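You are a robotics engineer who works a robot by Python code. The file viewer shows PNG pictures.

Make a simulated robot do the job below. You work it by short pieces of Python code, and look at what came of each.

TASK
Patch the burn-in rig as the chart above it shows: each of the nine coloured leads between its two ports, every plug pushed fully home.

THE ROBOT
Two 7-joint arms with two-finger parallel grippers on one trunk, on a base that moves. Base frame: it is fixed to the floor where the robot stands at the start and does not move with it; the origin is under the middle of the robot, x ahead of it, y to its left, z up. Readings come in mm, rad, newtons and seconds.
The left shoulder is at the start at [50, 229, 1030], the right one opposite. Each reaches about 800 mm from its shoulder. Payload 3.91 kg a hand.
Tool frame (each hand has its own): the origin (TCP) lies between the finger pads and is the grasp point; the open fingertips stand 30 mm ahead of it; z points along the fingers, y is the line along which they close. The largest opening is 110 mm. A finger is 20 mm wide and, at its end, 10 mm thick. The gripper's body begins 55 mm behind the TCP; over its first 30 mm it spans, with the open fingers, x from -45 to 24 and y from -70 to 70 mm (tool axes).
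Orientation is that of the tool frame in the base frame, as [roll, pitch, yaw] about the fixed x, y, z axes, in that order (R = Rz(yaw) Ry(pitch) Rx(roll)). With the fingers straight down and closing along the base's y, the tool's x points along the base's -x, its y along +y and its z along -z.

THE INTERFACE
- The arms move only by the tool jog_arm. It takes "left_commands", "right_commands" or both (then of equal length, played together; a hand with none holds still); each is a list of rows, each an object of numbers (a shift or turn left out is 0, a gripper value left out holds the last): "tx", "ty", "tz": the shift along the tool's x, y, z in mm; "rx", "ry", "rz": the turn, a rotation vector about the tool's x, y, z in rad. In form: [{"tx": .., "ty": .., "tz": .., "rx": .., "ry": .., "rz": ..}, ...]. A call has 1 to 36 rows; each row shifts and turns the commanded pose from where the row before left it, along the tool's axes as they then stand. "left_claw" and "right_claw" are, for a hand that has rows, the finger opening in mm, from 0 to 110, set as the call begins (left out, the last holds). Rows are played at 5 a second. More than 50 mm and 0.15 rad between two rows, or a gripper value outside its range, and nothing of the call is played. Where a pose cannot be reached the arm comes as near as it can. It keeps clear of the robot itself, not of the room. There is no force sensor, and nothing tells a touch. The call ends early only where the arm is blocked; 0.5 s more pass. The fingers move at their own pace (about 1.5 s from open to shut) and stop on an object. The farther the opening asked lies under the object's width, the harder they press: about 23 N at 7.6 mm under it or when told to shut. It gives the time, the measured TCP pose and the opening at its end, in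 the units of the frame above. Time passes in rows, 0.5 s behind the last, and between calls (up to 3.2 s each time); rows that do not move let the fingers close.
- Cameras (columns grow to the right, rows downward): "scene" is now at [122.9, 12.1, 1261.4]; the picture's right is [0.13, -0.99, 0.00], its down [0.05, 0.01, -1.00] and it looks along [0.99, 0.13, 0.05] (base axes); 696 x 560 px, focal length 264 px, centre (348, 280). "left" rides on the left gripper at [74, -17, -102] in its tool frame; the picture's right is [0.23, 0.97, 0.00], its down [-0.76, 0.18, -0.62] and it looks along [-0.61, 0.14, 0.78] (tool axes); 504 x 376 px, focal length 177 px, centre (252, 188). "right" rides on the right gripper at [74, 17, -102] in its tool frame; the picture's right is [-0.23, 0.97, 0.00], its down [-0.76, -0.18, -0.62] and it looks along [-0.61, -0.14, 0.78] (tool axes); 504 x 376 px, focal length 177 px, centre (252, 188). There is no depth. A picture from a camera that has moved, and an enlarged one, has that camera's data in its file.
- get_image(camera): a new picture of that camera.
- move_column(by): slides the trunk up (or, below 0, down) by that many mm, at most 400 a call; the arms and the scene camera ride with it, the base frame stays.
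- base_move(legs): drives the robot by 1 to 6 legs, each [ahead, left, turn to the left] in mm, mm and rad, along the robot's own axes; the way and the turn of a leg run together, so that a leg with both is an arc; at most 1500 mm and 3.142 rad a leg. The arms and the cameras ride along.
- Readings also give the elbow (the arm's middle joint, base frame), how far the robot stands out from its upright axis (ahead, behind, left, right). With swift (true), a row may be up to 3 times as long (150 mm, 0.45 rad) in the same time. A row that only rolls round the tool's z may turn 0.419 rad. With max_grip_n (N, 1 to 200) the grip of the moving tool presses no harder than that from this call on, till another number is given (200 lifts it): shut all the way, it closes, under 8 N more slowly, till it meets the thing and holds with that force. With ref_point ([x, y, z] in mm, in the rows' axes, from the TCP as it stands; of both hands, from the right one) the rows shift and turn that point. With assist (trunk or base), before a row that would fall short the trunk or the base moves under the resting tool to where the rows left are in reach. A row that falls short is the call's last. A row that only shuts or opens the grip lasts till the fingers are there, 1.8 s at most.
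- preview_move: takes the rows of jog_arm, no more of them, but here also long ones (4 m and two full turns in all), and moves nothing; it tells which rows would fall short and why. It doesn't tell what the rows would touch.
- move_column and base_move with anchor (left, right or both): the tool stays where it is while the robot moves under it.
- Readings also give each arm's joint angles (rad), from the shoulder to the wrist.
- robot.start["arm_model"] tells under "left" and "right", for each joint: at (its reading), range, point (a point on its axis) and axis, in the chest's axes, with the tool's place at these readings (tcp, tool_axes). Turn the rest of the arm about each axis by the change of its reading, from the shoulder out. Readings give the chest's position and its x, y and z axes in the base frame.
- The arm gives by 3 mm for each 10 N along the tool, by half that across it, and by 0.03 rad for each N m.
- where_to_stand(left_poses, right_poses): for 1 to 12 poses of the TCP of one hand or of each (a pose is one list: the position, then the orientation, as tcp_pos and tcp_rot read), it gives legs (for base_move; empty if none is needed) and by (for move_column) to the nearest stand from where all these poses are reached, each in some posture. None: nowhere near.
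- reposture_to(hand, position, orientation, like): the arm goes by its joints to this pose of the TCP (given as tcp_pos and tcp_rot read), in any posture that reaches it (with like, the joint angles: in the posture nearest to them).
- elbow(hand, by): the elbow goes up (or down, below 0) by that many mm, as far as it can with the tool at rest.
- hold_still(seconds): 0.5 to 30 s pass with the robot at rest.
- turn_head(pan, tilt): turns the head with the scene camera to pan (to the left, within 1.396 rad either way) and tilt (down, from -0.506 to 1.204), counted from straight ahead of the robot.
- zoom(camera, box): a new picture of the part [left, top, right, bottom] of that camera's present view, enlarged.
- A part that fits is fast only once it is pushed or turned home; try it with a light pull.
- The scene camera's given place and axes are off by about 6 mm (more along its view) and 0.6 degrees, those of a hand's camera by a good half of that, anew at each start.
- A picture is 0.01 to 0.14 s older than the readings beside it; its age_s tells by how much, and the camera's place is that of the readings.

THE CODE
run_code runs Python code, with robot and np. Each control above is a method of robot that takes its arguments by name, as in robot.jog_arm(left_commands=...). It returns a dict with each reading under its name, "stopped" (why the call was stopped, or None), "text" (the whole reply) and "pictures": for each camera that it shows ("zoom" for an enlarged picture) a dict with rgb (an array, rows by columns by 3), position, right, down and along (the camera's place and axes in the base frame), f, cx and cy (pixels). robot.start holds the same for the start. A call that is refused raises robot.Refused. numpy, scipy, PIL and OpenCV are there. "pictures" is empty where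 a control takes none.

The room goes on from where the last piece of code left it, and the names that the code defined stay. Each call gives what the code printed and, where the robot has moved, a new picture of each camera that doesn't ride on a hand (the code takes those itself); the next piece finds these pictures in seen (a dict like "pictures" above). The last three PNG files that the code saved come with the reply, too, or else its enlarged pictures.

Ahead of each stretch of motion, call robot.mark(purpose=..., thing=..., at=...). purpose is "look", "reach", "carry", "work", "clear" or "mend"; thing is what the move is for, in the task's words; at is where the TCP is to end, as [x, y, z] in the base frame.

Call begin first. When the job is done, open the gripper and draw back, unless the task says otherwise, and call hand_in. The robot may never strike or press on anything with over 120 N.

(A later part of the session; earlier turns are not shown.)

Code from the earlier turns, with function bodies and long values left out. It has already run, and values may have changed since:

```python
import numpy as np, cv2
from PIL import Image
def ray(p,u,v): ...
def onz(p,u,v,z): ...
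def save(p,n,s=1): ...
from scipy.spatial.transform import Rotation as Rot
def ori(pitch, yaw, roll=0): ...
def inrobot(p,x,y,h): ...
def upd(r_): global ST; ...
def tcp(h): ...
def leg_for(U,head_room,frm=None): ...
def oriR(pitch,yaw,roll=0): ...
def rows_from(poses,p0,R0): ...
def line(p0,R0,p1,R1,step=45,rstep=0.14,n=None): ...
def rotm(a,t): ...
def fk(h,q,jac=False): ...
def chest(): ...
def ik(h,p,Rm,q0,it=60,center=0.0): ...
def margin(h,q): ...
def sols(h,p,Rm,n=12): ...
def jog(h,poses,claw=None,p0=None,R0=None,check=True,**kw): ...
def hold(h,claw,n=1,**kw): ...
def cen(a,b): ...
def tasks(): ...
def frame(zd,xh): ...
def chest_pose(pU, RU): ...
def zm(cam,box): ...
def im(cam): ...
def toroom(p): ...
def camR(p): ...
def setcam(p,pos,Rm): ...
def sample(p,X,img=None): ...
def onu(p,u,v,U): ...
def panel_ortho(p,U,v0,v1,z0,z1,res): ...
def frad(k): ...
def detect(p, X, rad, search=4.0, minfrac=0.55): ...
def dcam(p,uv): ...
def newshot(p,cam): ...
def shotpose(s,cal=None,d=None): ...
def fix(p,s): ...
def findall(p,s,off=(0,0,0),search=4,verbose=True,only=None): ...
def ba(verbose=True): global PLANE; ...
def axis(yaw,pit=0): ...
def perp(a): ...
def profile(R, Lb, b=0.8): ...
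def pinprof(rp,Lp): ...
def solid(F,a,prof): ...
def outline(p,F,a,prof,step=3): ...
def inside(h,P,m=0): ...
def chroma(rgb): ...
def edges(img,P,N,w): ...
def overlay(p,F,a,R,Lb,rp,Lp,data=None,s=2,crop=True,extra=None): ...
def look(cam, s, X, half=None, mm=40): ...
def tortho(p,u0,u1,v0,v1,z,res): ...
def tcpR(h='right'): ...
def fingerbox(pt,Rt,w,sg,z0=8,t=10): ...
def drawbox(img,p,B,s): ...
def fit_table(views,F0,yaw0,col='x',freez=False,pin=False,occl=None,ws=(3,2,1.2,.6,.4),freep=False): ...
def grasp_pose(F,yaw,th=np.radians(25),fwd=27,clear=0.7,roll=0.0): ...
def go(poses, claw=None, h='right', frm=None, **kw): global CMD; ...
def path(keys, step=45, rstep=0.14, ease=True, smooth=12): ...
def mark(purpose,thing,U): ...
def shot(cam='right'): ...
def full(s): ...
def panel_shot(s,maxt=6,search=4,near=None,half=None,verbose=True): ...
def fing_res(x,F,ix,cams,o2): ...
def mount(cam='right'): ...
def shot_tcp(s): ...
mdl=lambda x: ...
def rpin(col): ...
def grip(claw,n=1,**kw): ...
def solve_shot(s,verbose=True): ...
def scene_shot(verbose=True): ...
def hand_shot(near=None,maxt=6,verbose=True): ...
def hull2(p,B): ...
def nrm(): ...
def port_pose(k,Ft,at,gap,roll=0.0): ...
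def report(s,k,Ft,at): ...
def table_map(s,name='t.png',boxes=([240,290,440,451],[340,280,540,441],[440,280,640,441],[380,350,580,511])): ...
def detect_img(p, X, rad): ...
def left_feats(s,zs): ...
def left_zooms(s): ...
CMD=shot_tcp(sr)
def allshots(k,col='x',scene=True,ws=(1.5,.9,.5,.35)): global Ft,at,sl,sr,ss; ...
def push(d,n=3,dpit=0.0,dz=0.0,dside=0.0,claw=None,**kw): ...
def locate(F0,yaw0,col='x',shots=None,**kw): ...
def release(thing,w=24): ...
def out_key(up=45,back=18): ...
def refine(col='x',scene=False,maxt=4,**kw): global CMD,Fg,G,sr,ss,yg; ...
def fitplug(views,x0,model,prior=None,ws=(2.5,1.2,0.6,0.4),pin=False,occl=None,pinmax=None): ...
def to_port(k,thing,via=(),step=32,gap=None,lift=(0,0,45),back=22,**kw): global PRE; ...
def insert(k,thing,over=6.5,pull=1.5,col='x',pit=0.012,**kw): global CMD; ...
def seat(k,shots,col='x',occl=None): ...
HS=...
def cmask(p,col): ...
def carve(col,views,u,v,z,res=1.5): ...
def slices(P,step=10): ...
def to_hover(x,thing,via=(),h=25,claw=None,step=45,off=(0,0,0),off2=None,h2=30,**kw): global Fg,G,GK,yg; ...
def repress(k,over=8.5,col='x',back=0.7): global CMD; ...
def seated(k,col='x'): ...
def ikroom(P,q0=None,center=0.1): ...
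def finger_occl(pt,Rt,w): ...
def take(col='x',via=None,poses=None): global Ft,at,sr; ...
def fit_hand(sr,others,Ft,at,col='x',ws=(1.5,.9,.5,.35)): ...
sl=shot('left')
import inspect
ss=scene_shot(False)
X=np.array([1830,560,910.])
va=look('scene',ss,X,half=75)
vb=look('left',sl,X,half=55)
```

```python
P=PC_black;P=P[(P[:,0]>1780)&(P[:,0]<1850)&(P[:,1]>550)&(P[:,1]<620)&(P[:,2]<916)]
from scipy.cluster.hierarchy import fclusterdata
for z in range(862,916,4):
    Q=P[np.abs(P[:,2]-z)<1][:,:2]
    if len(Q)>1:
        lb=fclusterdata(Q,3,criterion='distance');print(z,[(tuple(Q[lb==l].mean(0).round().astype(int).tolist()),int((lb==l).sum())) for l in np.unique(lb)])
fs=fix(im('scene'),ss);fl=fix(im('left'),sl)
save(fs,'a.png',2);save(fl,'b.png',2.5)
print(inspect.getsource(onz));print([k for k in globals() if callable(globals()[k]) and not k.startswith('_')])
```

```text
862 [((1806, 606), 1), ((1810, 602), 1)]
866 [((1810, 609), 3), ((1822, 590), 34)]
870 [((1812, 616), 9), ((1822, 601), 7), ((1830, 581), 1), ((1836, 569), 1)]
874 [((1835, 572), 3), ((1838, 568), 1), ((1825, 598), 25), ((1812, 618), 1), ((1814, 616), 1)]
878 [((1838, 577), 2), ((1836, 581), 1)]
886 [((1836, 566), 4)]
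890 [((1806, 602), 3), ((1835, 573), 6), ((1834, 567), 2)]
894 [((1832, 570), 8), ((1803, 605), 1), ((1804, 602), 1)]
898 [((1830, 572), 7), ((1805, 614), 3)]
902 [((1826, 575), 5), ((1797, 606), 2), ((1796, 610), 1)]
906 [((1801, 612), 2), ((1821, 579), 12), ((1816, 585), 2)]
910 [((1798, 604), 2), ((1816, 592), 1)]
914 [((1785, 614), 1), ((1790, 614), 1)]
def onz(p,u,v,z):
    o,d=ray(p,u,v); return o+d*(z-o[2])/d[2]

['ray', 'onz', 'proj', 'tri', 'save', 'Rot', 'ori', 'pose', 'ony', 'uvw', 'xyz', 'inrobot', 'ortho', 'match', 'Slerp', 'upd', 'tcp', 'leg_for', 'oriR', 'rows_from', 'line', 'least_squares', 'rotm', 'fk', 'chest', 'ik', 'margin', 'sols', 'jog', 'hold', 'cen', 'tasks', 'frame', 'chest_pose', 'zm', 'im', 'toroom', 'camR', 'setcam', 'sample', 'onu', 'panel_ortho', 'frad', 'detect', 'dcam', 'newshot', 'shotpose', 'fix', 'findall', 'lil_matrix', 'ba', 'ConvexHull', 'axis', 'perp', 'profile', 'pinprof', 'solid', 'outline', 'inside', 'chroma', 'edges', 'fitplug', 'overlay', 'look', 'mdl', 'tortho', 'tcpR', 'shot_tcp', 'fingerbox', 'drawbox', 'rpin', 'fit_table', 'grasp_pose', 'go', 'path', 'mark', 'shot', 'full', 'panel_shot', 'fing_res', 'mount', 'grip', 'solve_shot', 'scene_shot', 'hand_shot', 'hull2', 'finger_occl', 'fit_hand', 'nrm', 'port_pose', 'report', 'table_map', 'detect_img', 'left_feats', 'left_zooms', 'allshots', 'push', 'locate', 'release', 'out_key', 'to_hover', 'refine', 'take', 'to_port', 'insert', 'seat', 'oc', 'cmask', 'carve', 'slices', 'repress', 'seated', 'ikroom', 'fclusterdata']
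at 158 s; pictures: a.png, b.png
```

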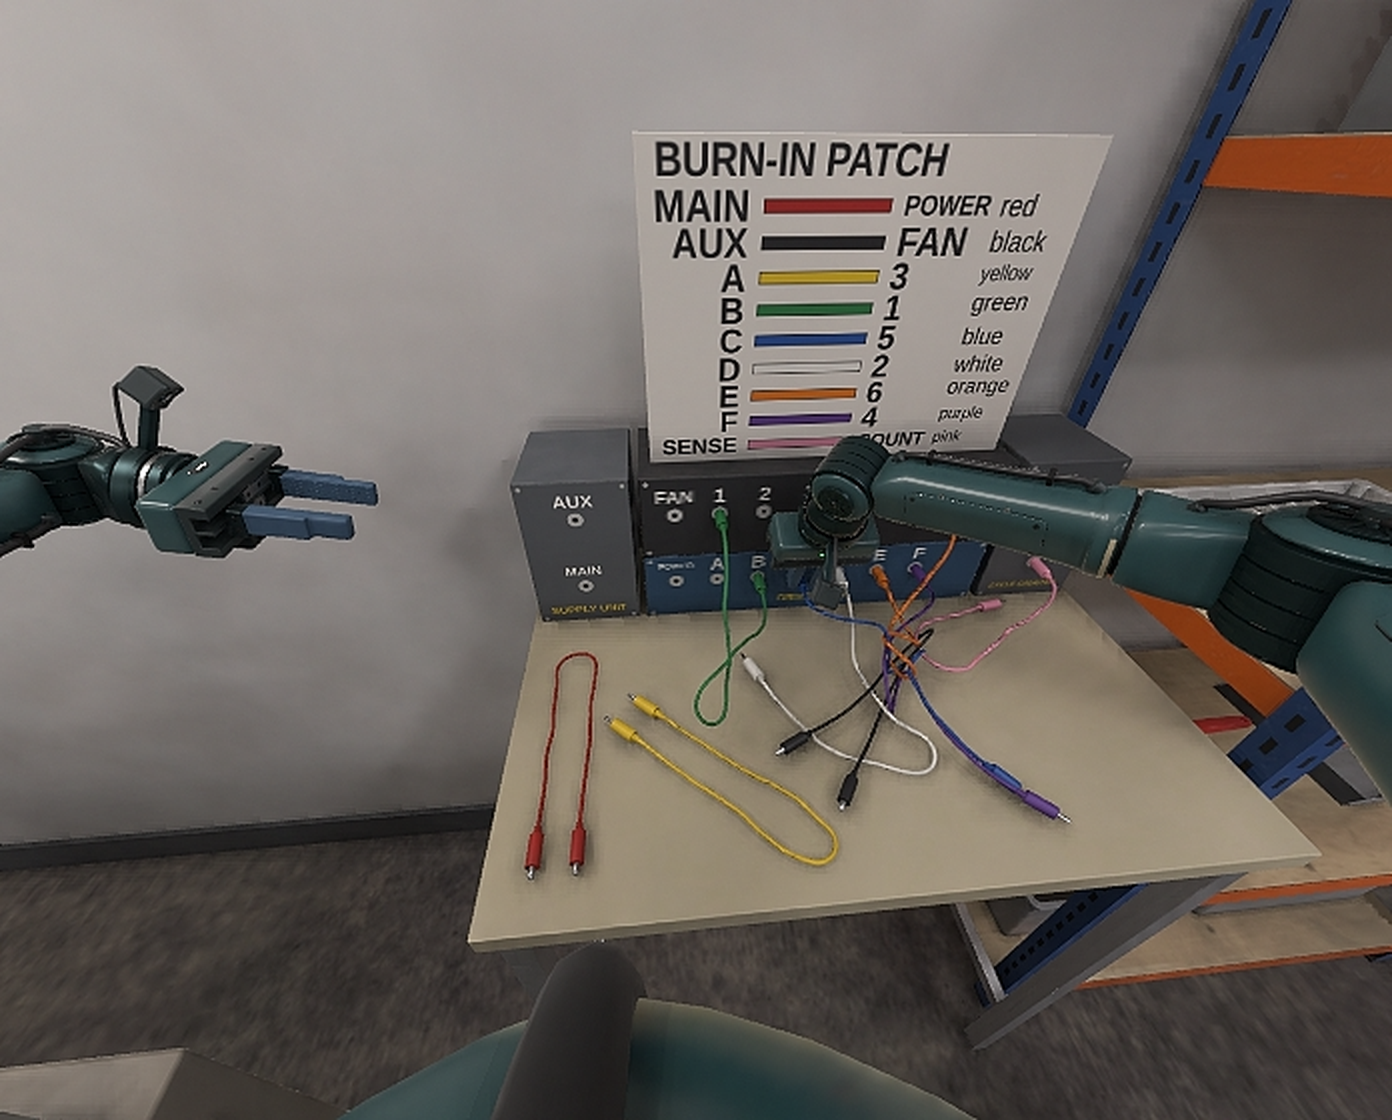

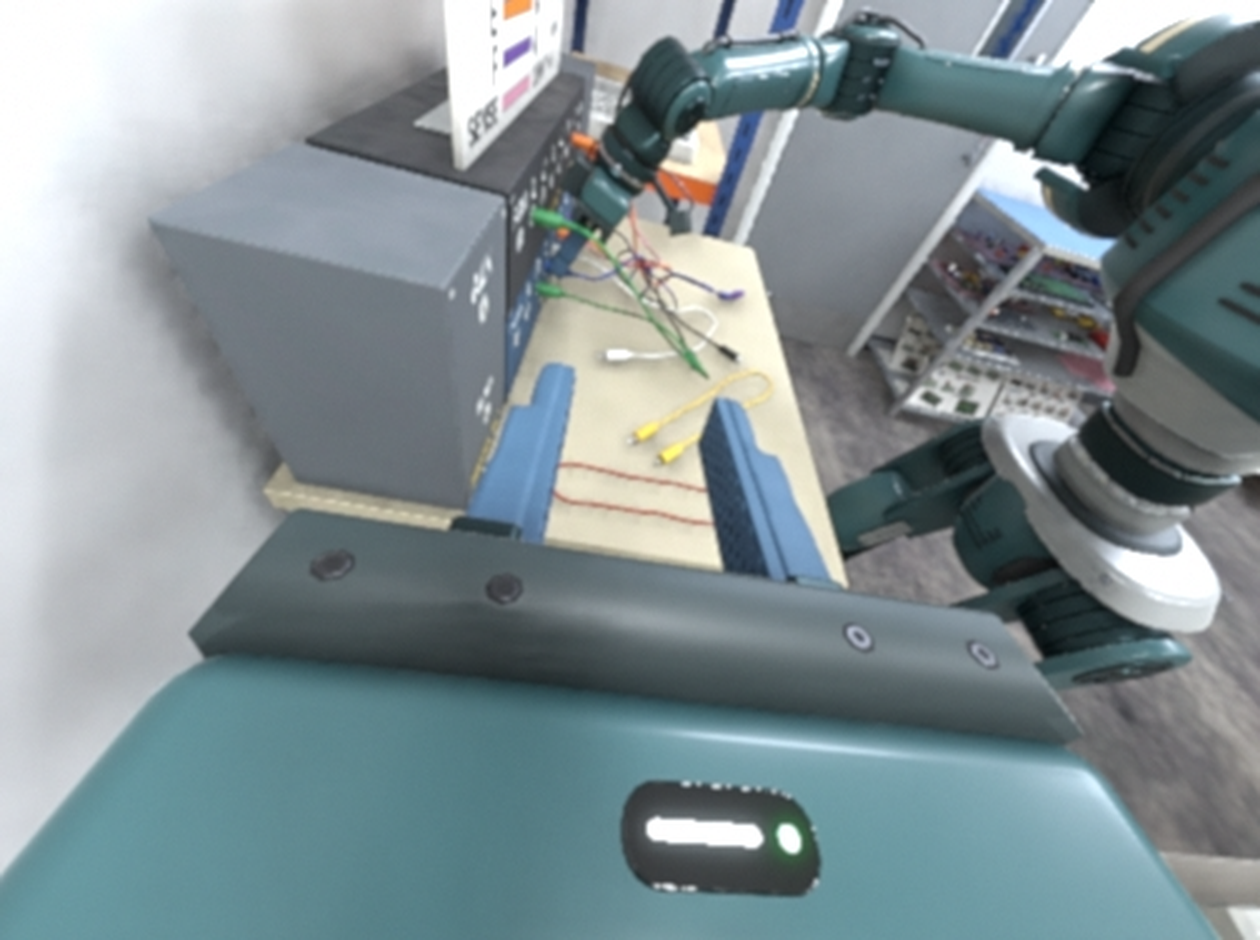

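```python
def hx(p1,uv1,p2,uv2):
    o1,d1=ray(p1,*uv1);o2,d2=ray(p2,*uv2);t=np.linalg.solve(np.stack([d1[:2],-d2[:2]],1),(o2-o1)[:2]);return o1+d1*t[0],o2+d2*t[1]
print('front post',hx(fs,(1275/2,745/2),fl,(722/2.5,195/2.5)))
print('front post',hx(fs,(1060/2,930/2),fl,(785/2.5,10/2.5)))
print('back post',hx(fs,(1180/2,200/2),fl,(580/2.5,20/2.5)))
print('scene cam',fs['position'])
for nm,P in [('pinch',(np.array([1835,560,905.]),ori(np.radians(30),1.7))),('pull1',(np.array([1830,420,960.]),ori(np.radians(30),1.3))),('pull2',(np.array([1800,330,1000.]),ori(np.radians(20),0.8))),('pull3',(np.array([1700,350,1000.]),ori(np.radians(20),0.5)))]:
    q,e,m,el,wr=ikroom(P);print(nm,q.round(2),e,m,el,wr)
print(ikroom(CMD))
```

```text
front post (array([1654.21,  286.96,  883.61]), array([1654.21,  286.96,  930.14]))
front post (array([1654.27,  283.57,  363.5 ]), array([1654.27,  283.57, 1188.5 ]))
back post (array([1947.08,  401.35, 1324.14]), array([1947.08,  401.35, 1118.47]))
scene cam [1404.03  903.86 1357.97]
pinch [ 1.23  0.81 -1.35  0.85  1.94 -1.47 -1.75] 0.0 0.54 [1552.  478. 1126.] [1847.  466. 1070.]
pull1 [ 1.33  0.93 -1.31  0.58  1.96 -1.54 -1.69] 0.0 0.47 [1532.  452. 1154.] [1805.  328. 1125.]
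pull2 [ 1.44  1.13 -1.4   0.74  1.82 -1.44 -1.22] 0.0 0.57 [1485.  417. 1182.] [1755.  283. 1179.]
pull3 [ 1.41  1.6  -1.48  1.46  1.8  -1.23 -0.68] 0.0 0.78 [1349.  379. 1198.] [1643.  319. 1179.]
(array([ 1.4 ,  0.64, -1.55,  1.42,  1.12, -1.18,  0.88]), 0.0, 0.83, array([1593.,  521., 1153.]), array([1818.,  718., 1119.]))
at 158 s; pictures: none, as the robot has not moved
```

```python
release('blue lead, plug in C',24)
Rb=ori(np.radians(38),1.8);Tb=np.array([1826,578,893.]);tz=Rb[:,2]
GB=(Tb-30*tz,Rb);mark('reach','black lead, its bend',GB[0])
keys=[CMD,out_key(45,20),(np.array([1800,680,1035.]),ori(np.radians(28),0.35)),(np.array([1775,570,1035.]),ori(np.radians(33),1.15)),(np.array([1820,515,985.]),ori(np.radians(38),1.7)),(GB[0]-38*tz,Rb)]
ps=path(keys,step=42);print(len(ps))
q=None
for P in ps[::3]:
    q,e,m,el,wr=ikroom(P,q);print(P[0].round(),q.round(2),e,m,el,wr)
go(ps,claw=19)
ss=scene_shot(False);sr=hand_shot(verbose=False);sl=shot('left');left_feats(sl,left_zooms(sl));solve_shot(sl,False)
print(len(sr['obs']),len(sl['obs']),shot_tcp(sr)[0]-CMD[0])
X=np.array([1828,575,895.])
va=look('scene',ss,X,half=58);vb=look('left',sl,X,half=42);vc=look('right',sr,X,half=70)
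save(va,'a.png',1.5);save(vb,'b.png',2);save(vc,'c.png',2)
```

```text
t 158.2 w 23.6 at [1895.8   717.46  947.9 ] None
16
[1889.  717.  965.] [ 1.43  0.66 -1.55  1.47  1.14 -1.21  0.89] 0.0 0.8 [1590.  515. 1162.] [1810.  718. 1137.]
[1811.  685. 1029.] [ 1.49  1.   -1.47  1.88  1.27 -1.22  0.62] 0.0 0.64 [1520.  441. 1184.] [1727.  659. 1197.]
[1789.  631. 1035.] [ 1.42  1.21 -1.38  1.84  1.58 -1.11 -0.08] 0.0 0.67 [1464.  407. 1181.] [1717.  568. 1199.]
[1777.  576. 1035.] [ 1.33  1.27 -1.28  1.64  1.91 -1.22 -0.81] 0.0 0.78 [1443.  399. 1177.] [1731.  484. 1195.]
[1804.  534. 1002.] [ 1.28  1.07 -1.24  1.13  2.04 -1.52 -1.48] 0.0 0.49 [1498.  428. 1156.] [1798.  422. 1156.]
[1836.  537.  947.] [ 1.29  0.72 -1.26  0.53  1.96 -1.73 -1.99] 0.0 0.27 [1574.  501. 1136.] [1862.  423. 1096.]
t 162.4 at [1833.65  536.14  947.6 ] read-cmd [-1.86 -1.09  1.02] [ 1.  1. -3.] w 18.6 stopped None q [1.35, 0.73, -1.45, 0.54, 2.12, -1.7, -2.0]
5 3 [-0.43 -1.45  0.73]
at 162 s; pictures: scene, a.png, b.png, c.png
```

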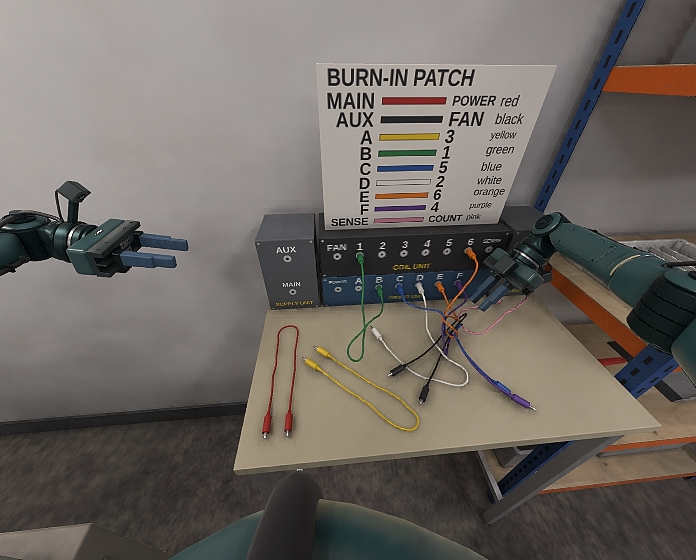

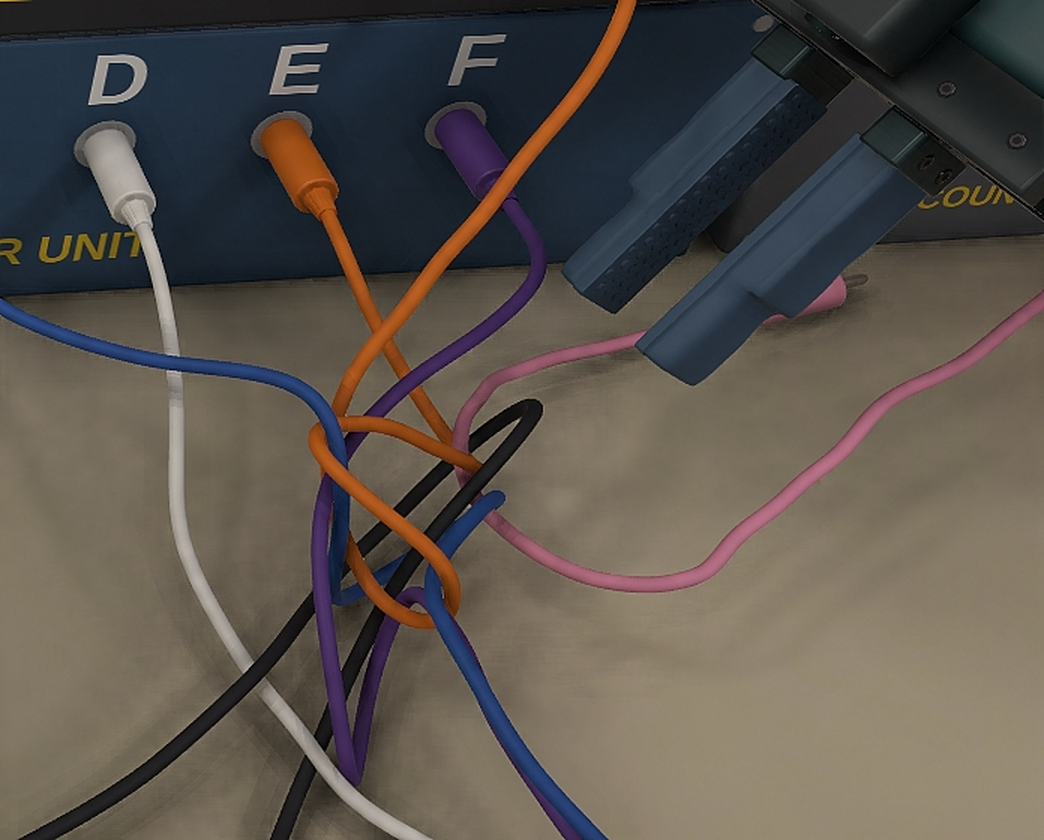

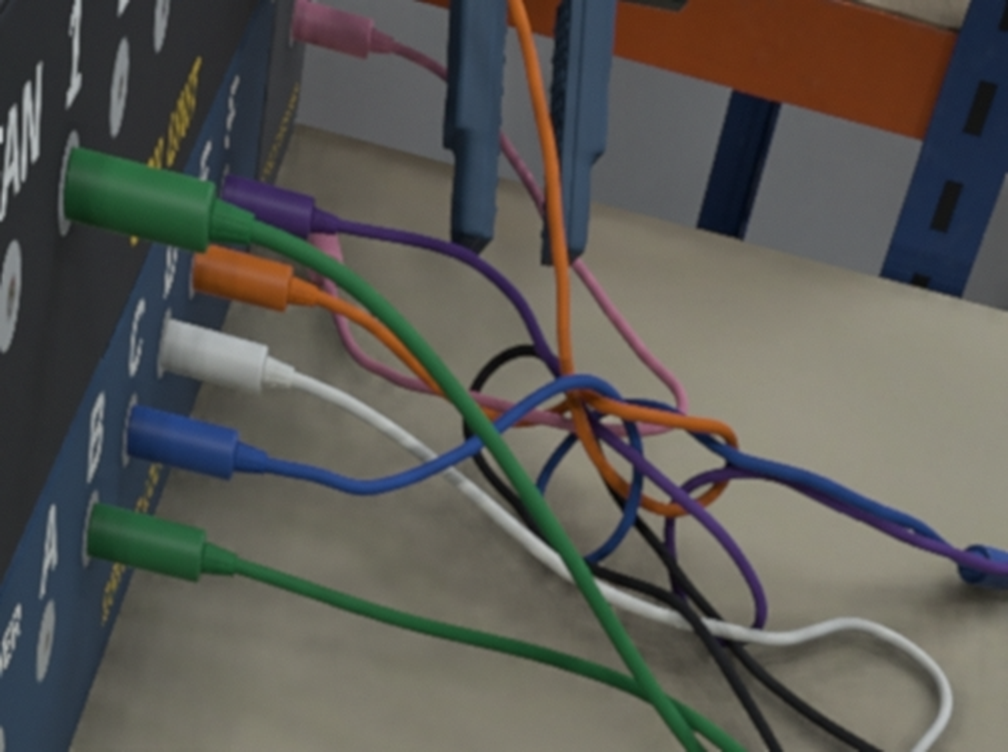

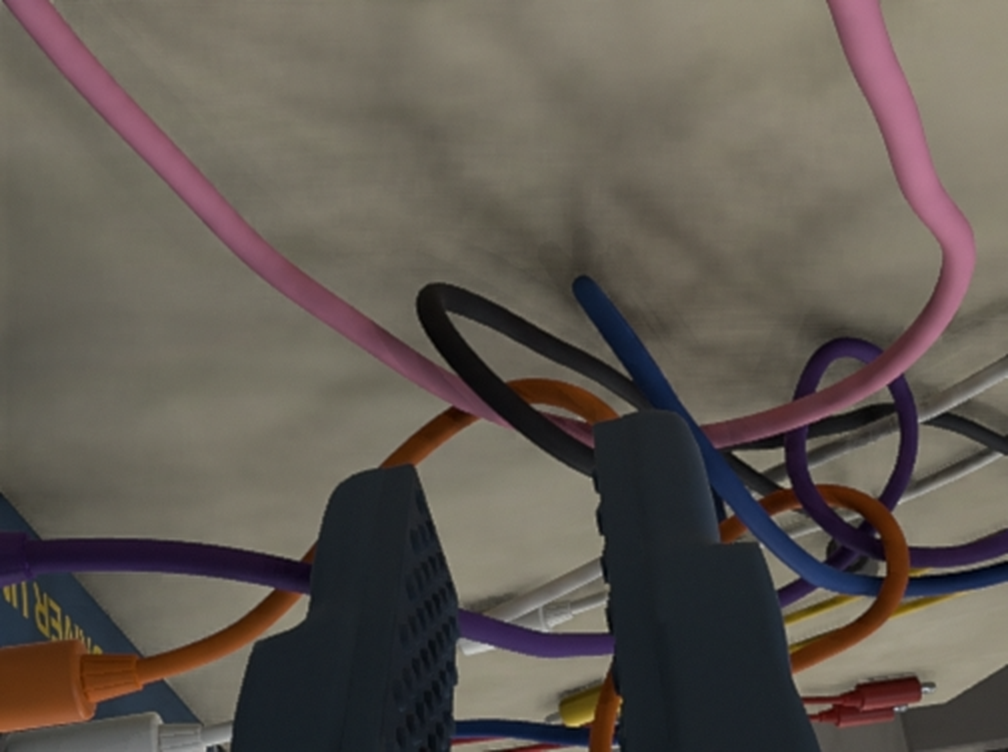

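```python
print(HS['black'])
def toolpts(P,G_): return (P-G_[0])@G_[1]
def cmask2(p,col):
    if col!='black': return cmask(p,col)
    h=cv2.cvtColor(p['rgb'],cv2.COLOR_RGB2HSV).astype(int);return ((h[...,2]<62)&(h[...,1]<70)).astype(np.uint8)*255
def carve2(col,views,u,v,z,res=1.0):
    U,V,Z=np.meshgrid(np.arange(*u,res),np.arange(*v,res),np.arange(*z,res),indexing='ij');X=np.stack([U,V,Z],-1).reshape(U.shape[0],-1,3);ok=np.ones(X.shape[:2],bool)
    for p in views: ok&=sample(p,X,cmask2(p,col))>127
    return X[ok]
import matplotlib; matplotlib.use('Agg'); import matplotlib.pyplot as plt
fig,ax=plt.subplots(1,3,figsize=(18,7))
PCs={}
for col,c in [('black','k'),('pink','m'),('purple','indigo'),('blue','b'),('orange','orange')]:
    P=carve2(col,[va,vc],(1785,1880),(540,625),(861,945));PCs[col]=P;T=toolpts(P,GB)
    ax[0].plot(T[:,1],T[:,0],'.',color=c,ms=1);ax[1].plot(T[:,1],T[:,2],'.',color=c,ms=1);ax[2].plot(T[:,0],T[:,2],'.',color=c,ms=1)
for s_ in(-1,1):
    ax[0].add_patch(plt.Rectangle((s_*9.5,-10),s_*10,20,fill=False));ax[1].add_patch(plt.Rectangle((s_*9.5,-30),s_*10,60,fill=False))
ax[2].add_patch(plt.Rectangle((-10,-30),20,60,fill=False))
for a,l in zip(ax,['y,x','y,z','x,z']): a.set_aspect('equal');a.set_title(l);a.grid()
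ax[1].invert_yaxis();ax[2].invert_yaxis()
plt.tight_layout();plt.savefig('p.png',dpi=80);plt.close()
```

```text
(0, 180, 0, 90, 0, 58)
Traceback (most recent call last):
  File "code100", line 10, in <module>
    import matplotlib; matplotlib.use('Agg'); import matplotlib.pyplot as plt
    ^^^^^^^^^^^^^^^^^
ModuleNotFoundError: No module named 'matplotlib'
at 162 s; pictures: none, as the robot has not moved
```

```python
CC=dict(black=(0,0,0),pink=(255,105,180),purple=(90,0,160),blue=(0,60,255),orange=(255,140,0),white=(160,160,160),green=(0,160,0),yellow=(210,190,0),red=(220,0,0))
def toolplot(PCs,G_,w,name='p.png',sc=5,half=55):
    out=[]
    for i,j in((1,0),(1,2),(0,2)):
        I=np.full((2*half*sc,2*half*sc,3),255,np.uint8);off=np.array([0,0,20.])
        px=lambda a,b:(int((a-off[i]+half)*sc),int((b-off[j]+half)*sc))
        for g in range(-100,101,10):
            cv2.line(I,px(g,-200),px(g,200),(225,225,225));cv2.line(I,px(-200,g),px(200,g),(225,225,225))
        for col,P in PCs.items():
            for t in toolpts(P,G_): cv2.circle(I,px(t[i],t[j]),1,CC[col],-1)
        for s_ in(-1,1):
            lo=np.array([-10,s_*w/2,-40]);hi=np.array([10,s_*(w/2+10),30]);cv2.rectangle(I,px(lo[i],lo[j]),px(hi[i],hi[j]),(0,150,0))
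        cv2.putText(I,'xyz'[i]+' right, '+'xyz'[j]+' down',(5,15),0,.5,(0,0,0));out.append(I)
    Image.fromarray(np.hstack(out)).save(name)
PCs={col:carve2(col,[va,vc],(1785,1880),(540,625),(861,945)) for col in['pink','purple','blue','orange','black']}
toolplot(PCs,GB,19)
```

```text
at 162 s; pictures: p.png
```

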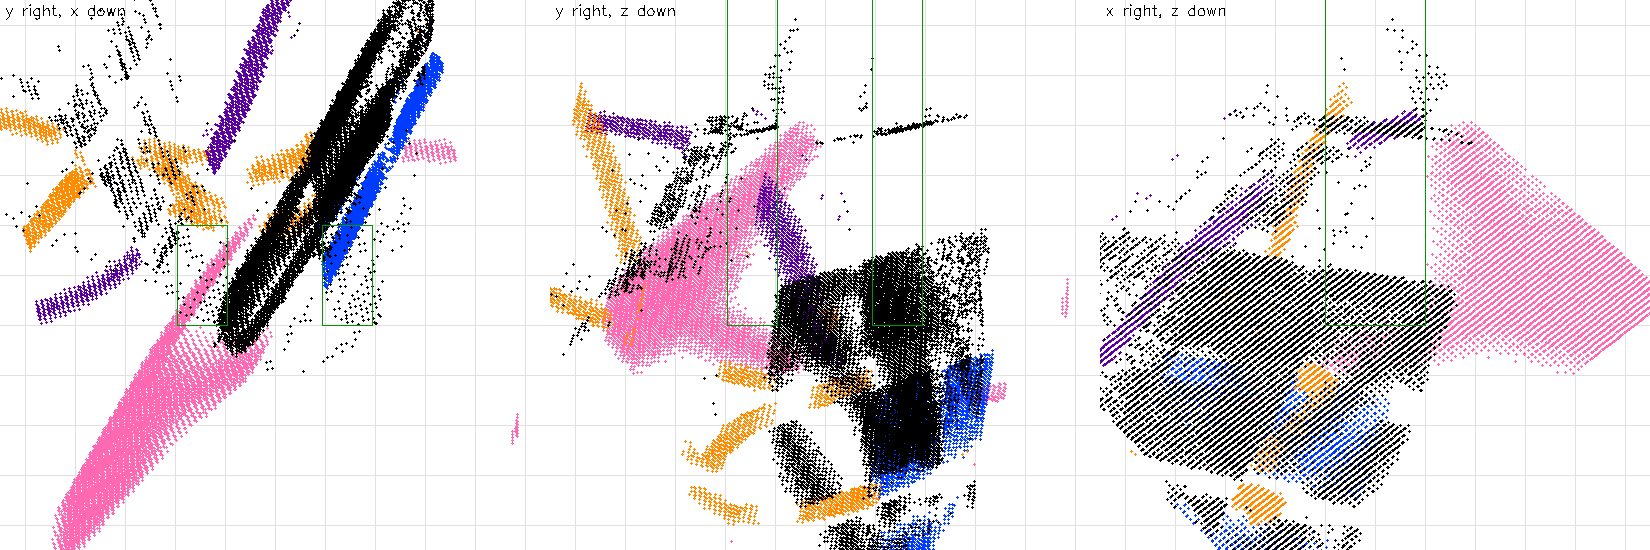

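```python
PCs={col:carve2(col,[va,vb,vc],(1785,1880),(540,625),(861,945)) for col in['pink','purple','blue','orange','black']}
toolplot(PCs,GB,19)
PC2={col:carve2(col,[va,vb],(1785,1880),(540,625),(861,945)) for col in['pink','purple','blue','orange','black']}
P=PC2['black'];PC2['black']=P[(P[:,2]<915)&(P[:,0]<1850)&(P[:,1]>555)]
toolplot(PC2,GB,19,'p2.png')
```

```text
at 162 s; pictures: p.png, p2.png
```

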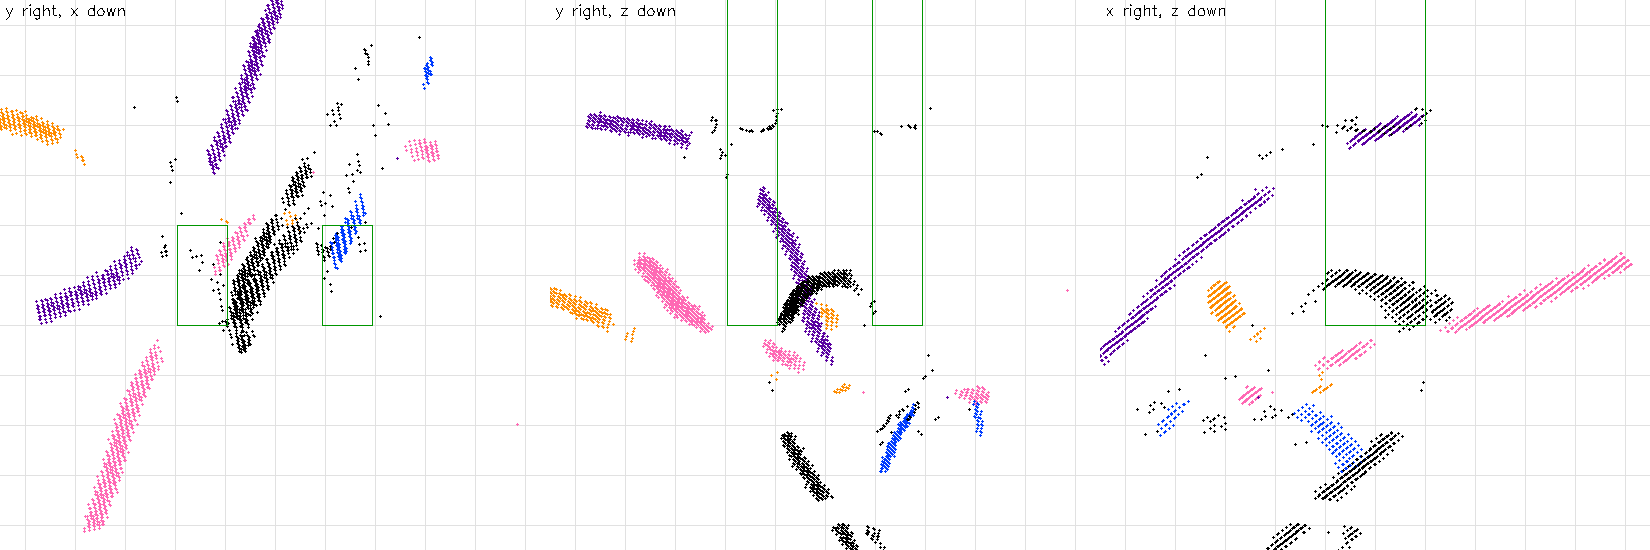

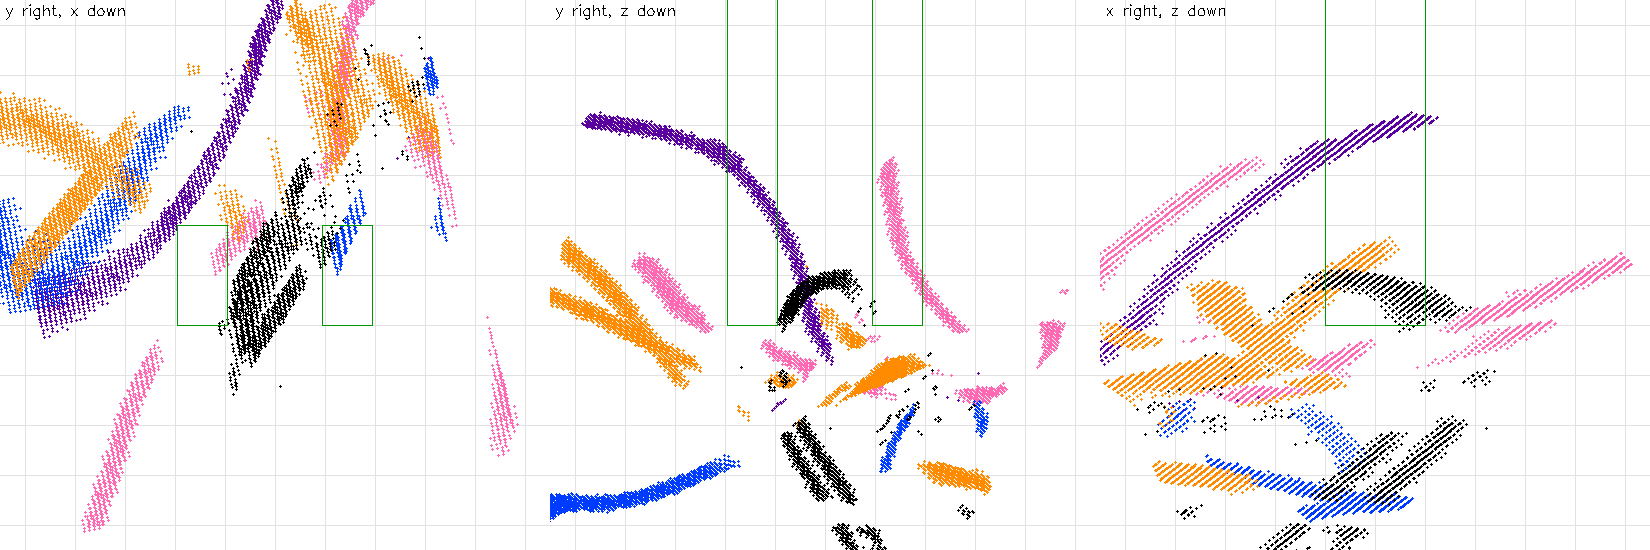

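```python
CMD=shot_tcp(sr)
Rb2=Rb@Rot.from_rotvec([0,0,-0.25]).as_matrix()
Pm=(GB[0]+Rb@[7,-3,-18],Rb2);Pe=(GB[0]+Rb@[1.5,-3,1.5],Rb2)
print(ikroom(Pe))
go([(CMD[0]*.6+Pm[0]*.4,Rb@Rot.from_rotvec([0,0,-0.12]).as_matrix()),Pm,((Pm[0]+Pe[0])/2,Rb2),(Pe[0]-2*tz,Rb2),Pe])
grip(0)
sr=hand_shot(verbose=False)
X=np.array([1828,575,895.])
save(look('scene',ss,X,half=58),'a.png',1.3);save(look('left',sl,X,half=42),'b.png',2);save(look('right',sr,X,half=70),'c.png',2)
```

```text
(array([ 1.24,  0.72, -1.32,  0.62,  2.02, -1.64, -2.2 ]), 0.0, 0.37, array([1569.,  499., 1120.]), array([1860.,  446., 1064.]))
t 163.8 at [1833.79  561.7   915.1 ] read-cmd [0.61 1.26 0.57] [ 1. -4. -4.] w 18.6 stopped None q [1.27, 0.74, -1.41, 0.64, 2.1, -1.6, -2.2]
t 164.6 w 3.2 at [1833.71  561.39  915.  ] None
at 165 s; pictures: scene, a.png, b.png, c.png
```

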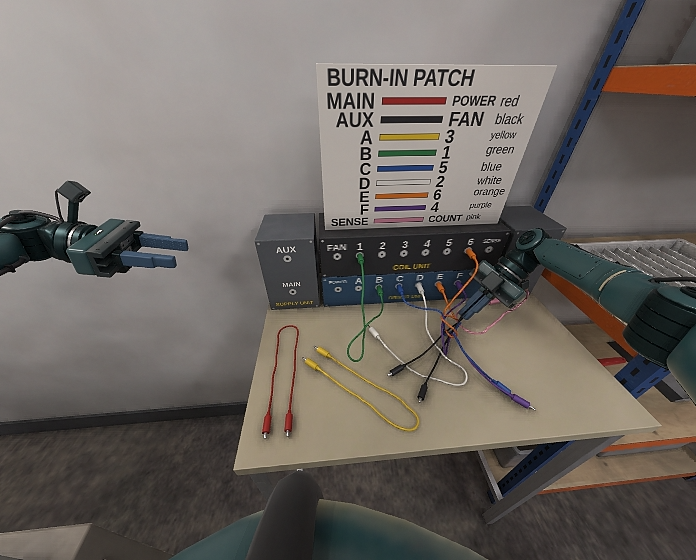

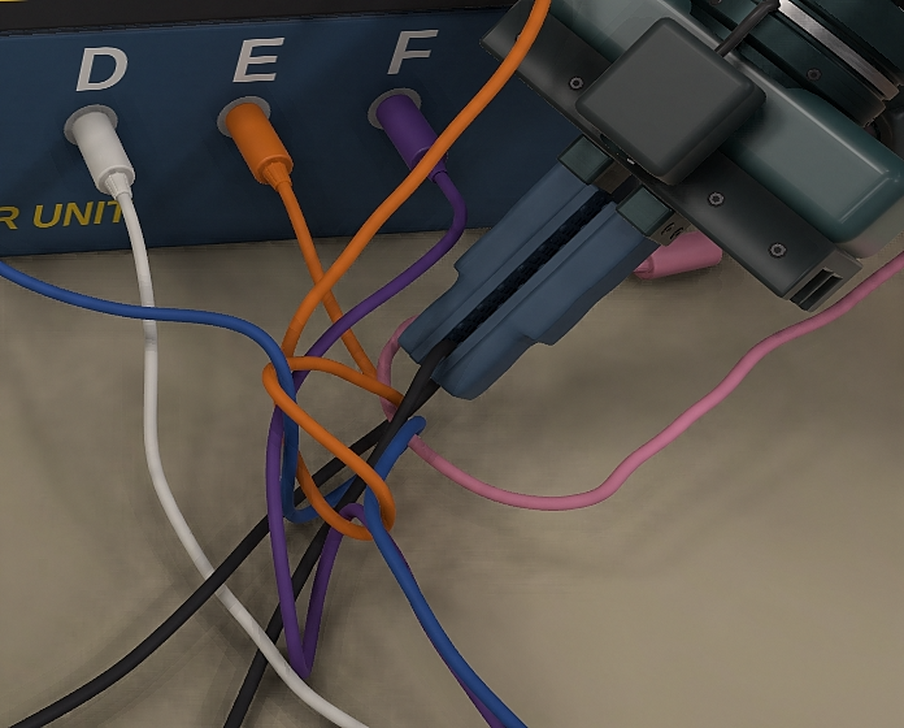

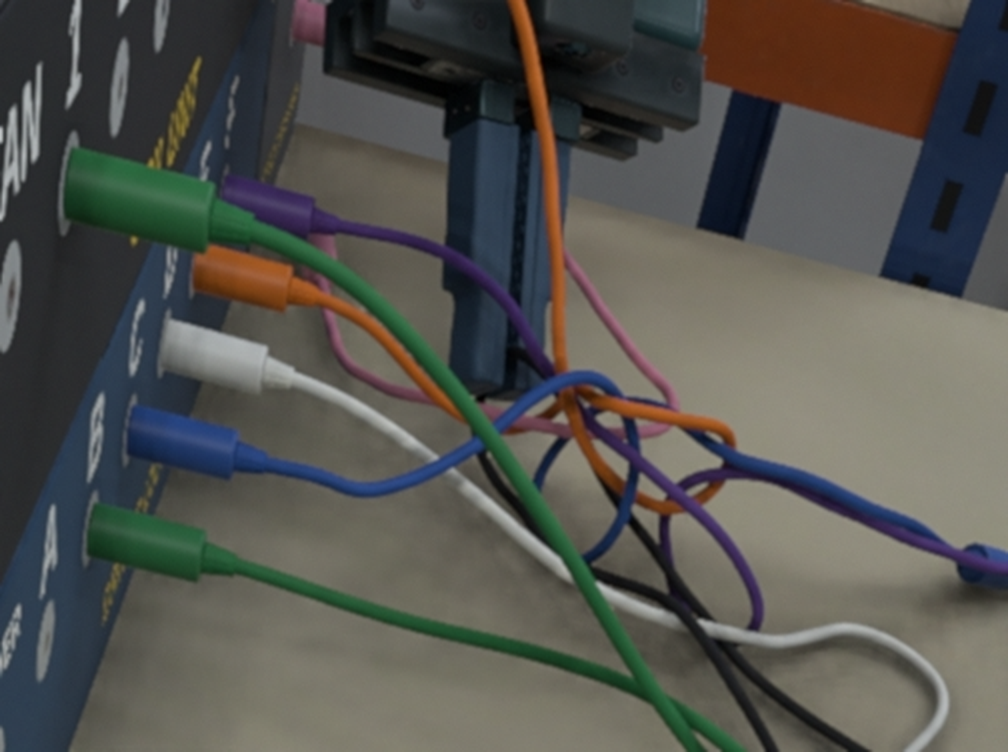

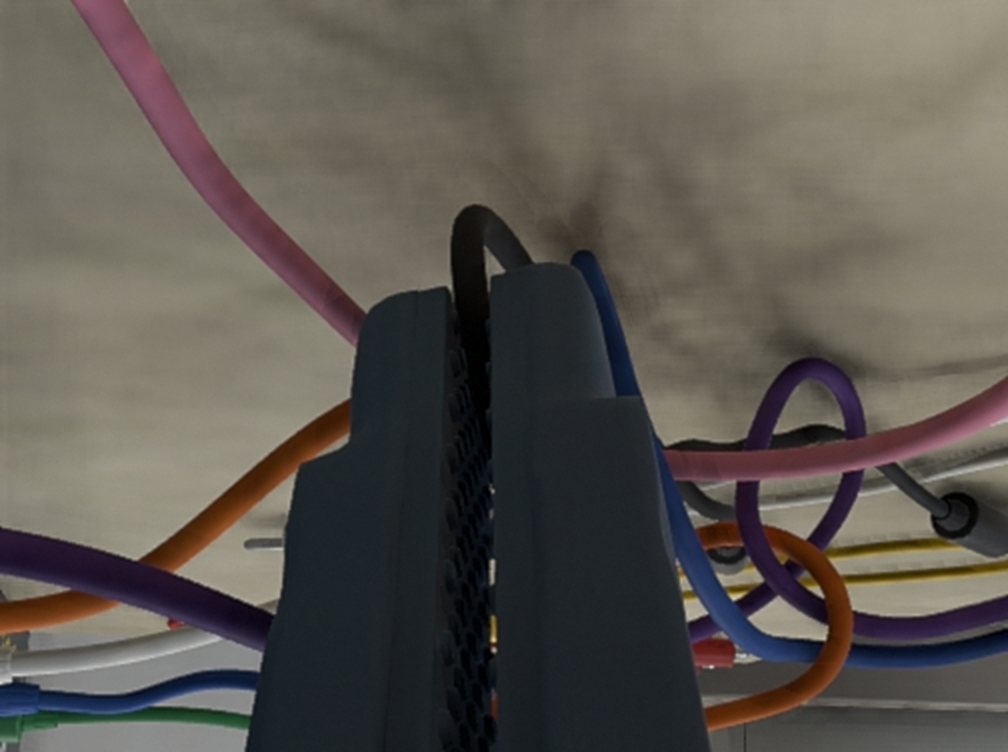

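```python
mark('carry','black lead, out of the tangle',[1825,420,1130])
keys=[CMD,(np.array([1834,530,940.]),Rb2),(np.array([1832,460,985.]),ori(np.radians(28),1.5))]
ps=path(keys,step=15);print(len(ps),ikroom(ps[-1]))
go(ps)
def views3(X,hs=95,hl=55,hr=110):
    global sr
    sr=shot('right')
    save(look('scene',ss,X,half=hs),'a.png',1.6);save(look('left',sl,X,half=hl),'b.png',2);save(look('right',sr,X,half=hr),'c.png',2)
views3(np.array([1780,610,895.]))
```

```text
10 (array([ 1.42,  0.92, -1.39,  0.7 ,  1.95, -1.61, -1.72]), 0.0, 0.4, array([1538.,  456., 1166.]), array([1826.,  371., 1153.]))
t 167.1 at [1831.74  460.75  984.  ] read-cmd [-0.26  0.75 -1.  ] [-1. -5. -6.] w 3.2 stopped None q [1.44, 0.93, -1.46, 0.72, 2.0, -1.58, -1.72]
at 167 s; pictures: scene, a.png, b.png, c.png
```

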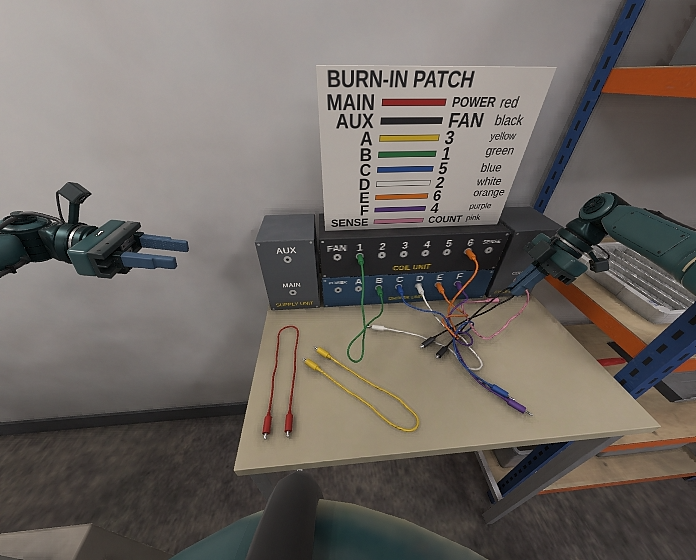

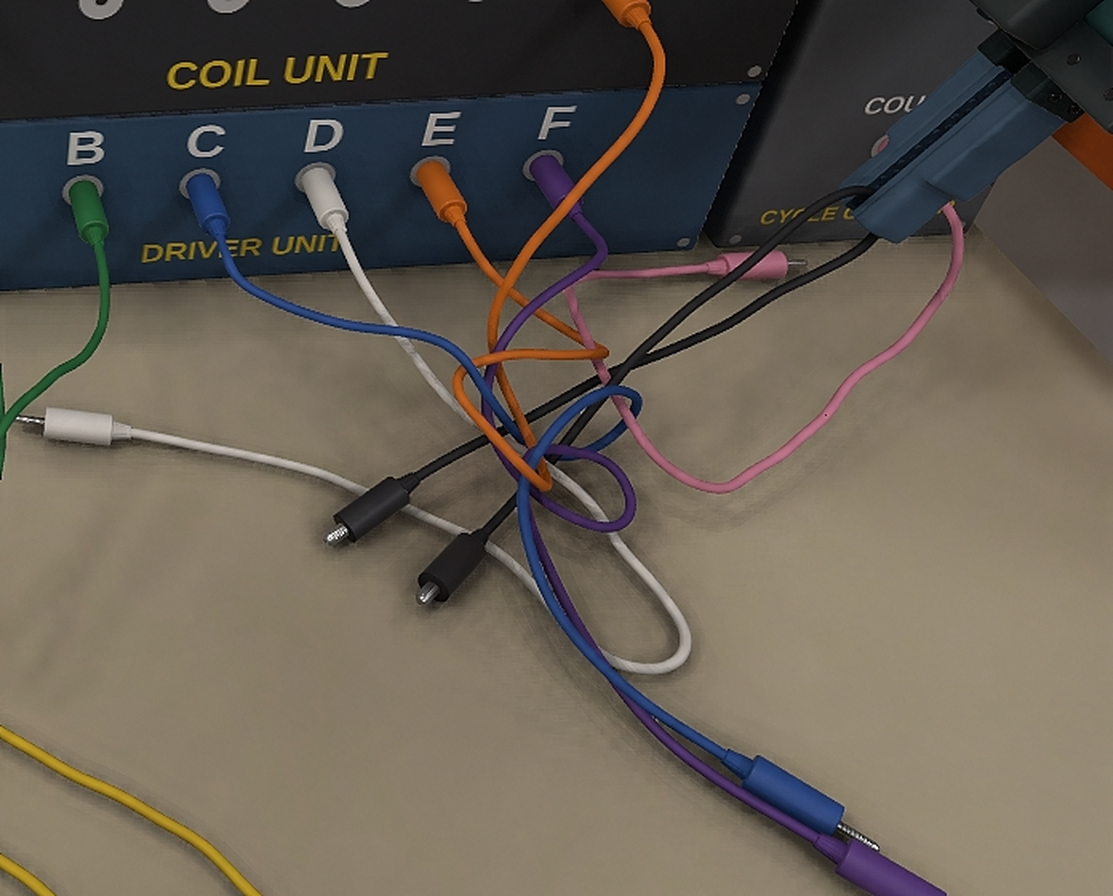

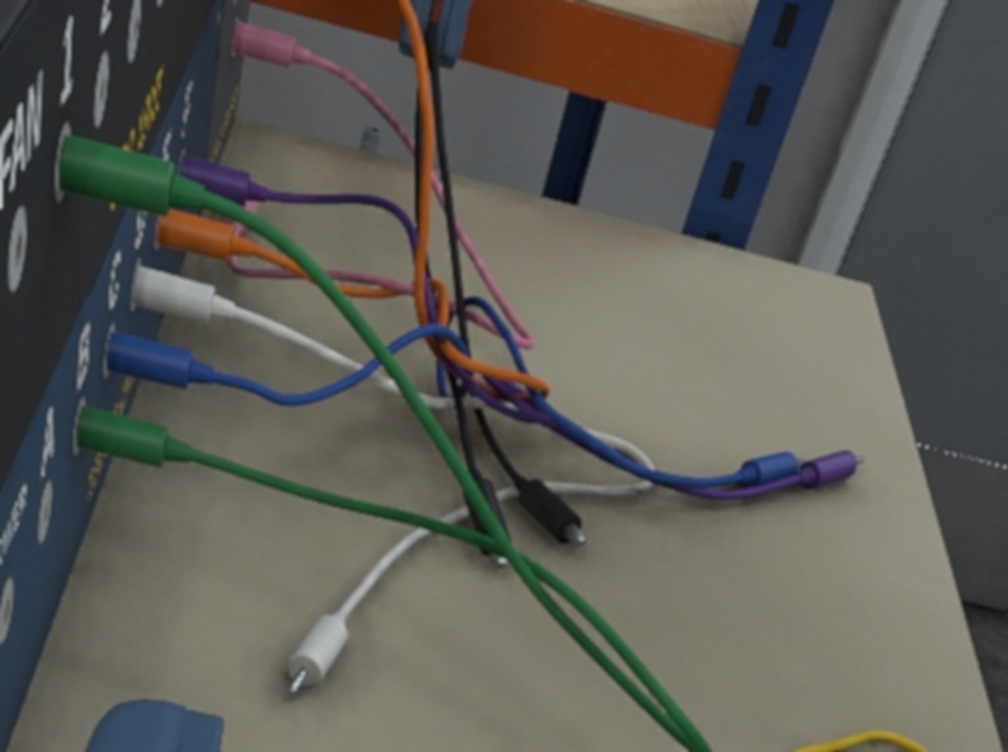

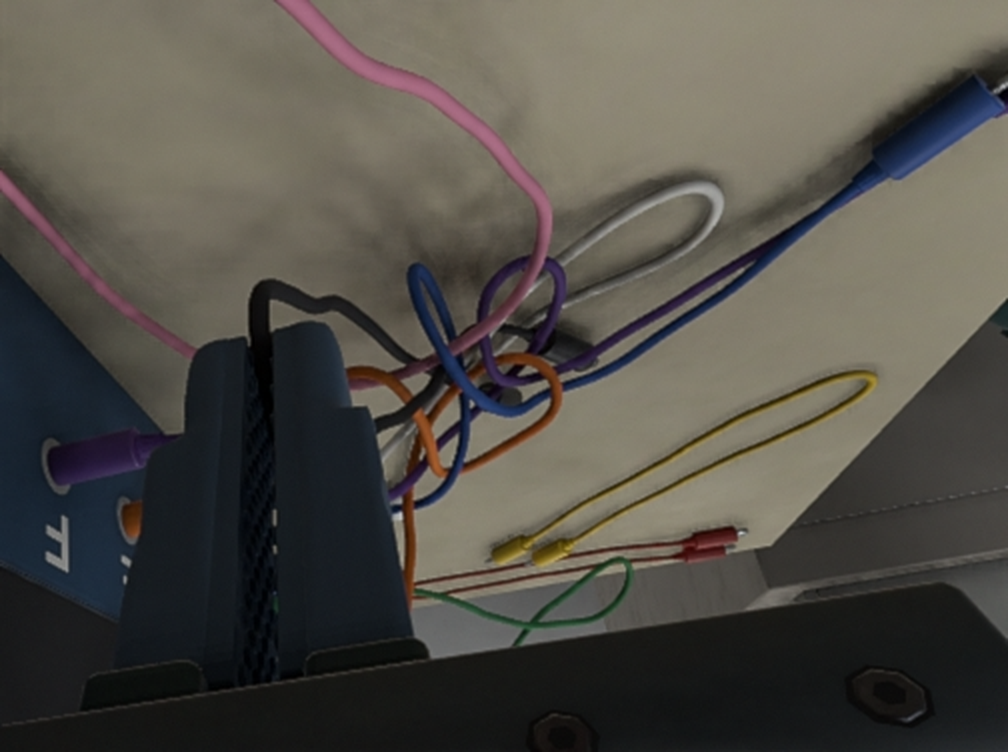

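```python
keys=[CMD,(np.array([1830,425,1050.]),ori(np.radians(22),1.1))]
ps=path(keys,step=12);print(len(ps),ikroom(ps[-1]))
go(ps)
ss=scene_shot(False)
views3(np.array([1800,590,920.]))
```

```text
8 (array([ 1.57,  1.06, -1.45,  0.89,  1.86, -1.55, -1.25]), 0.0, 0.46, array([1506.,  430., 1199.]), array([1798.,  362., 1226.]))
t 169.2 at [1829.27  426.42 1050.1 ] read-cmd [-0.73  1.42  0.1 ] [ 1. -5.  4.] w 3.2 stopped None q [1.59, 1.06, -1.5, 0.91, 1.89, -1.52, -1.25]
at 169 s; pictures: scene, a.png, b.png, c.png
```

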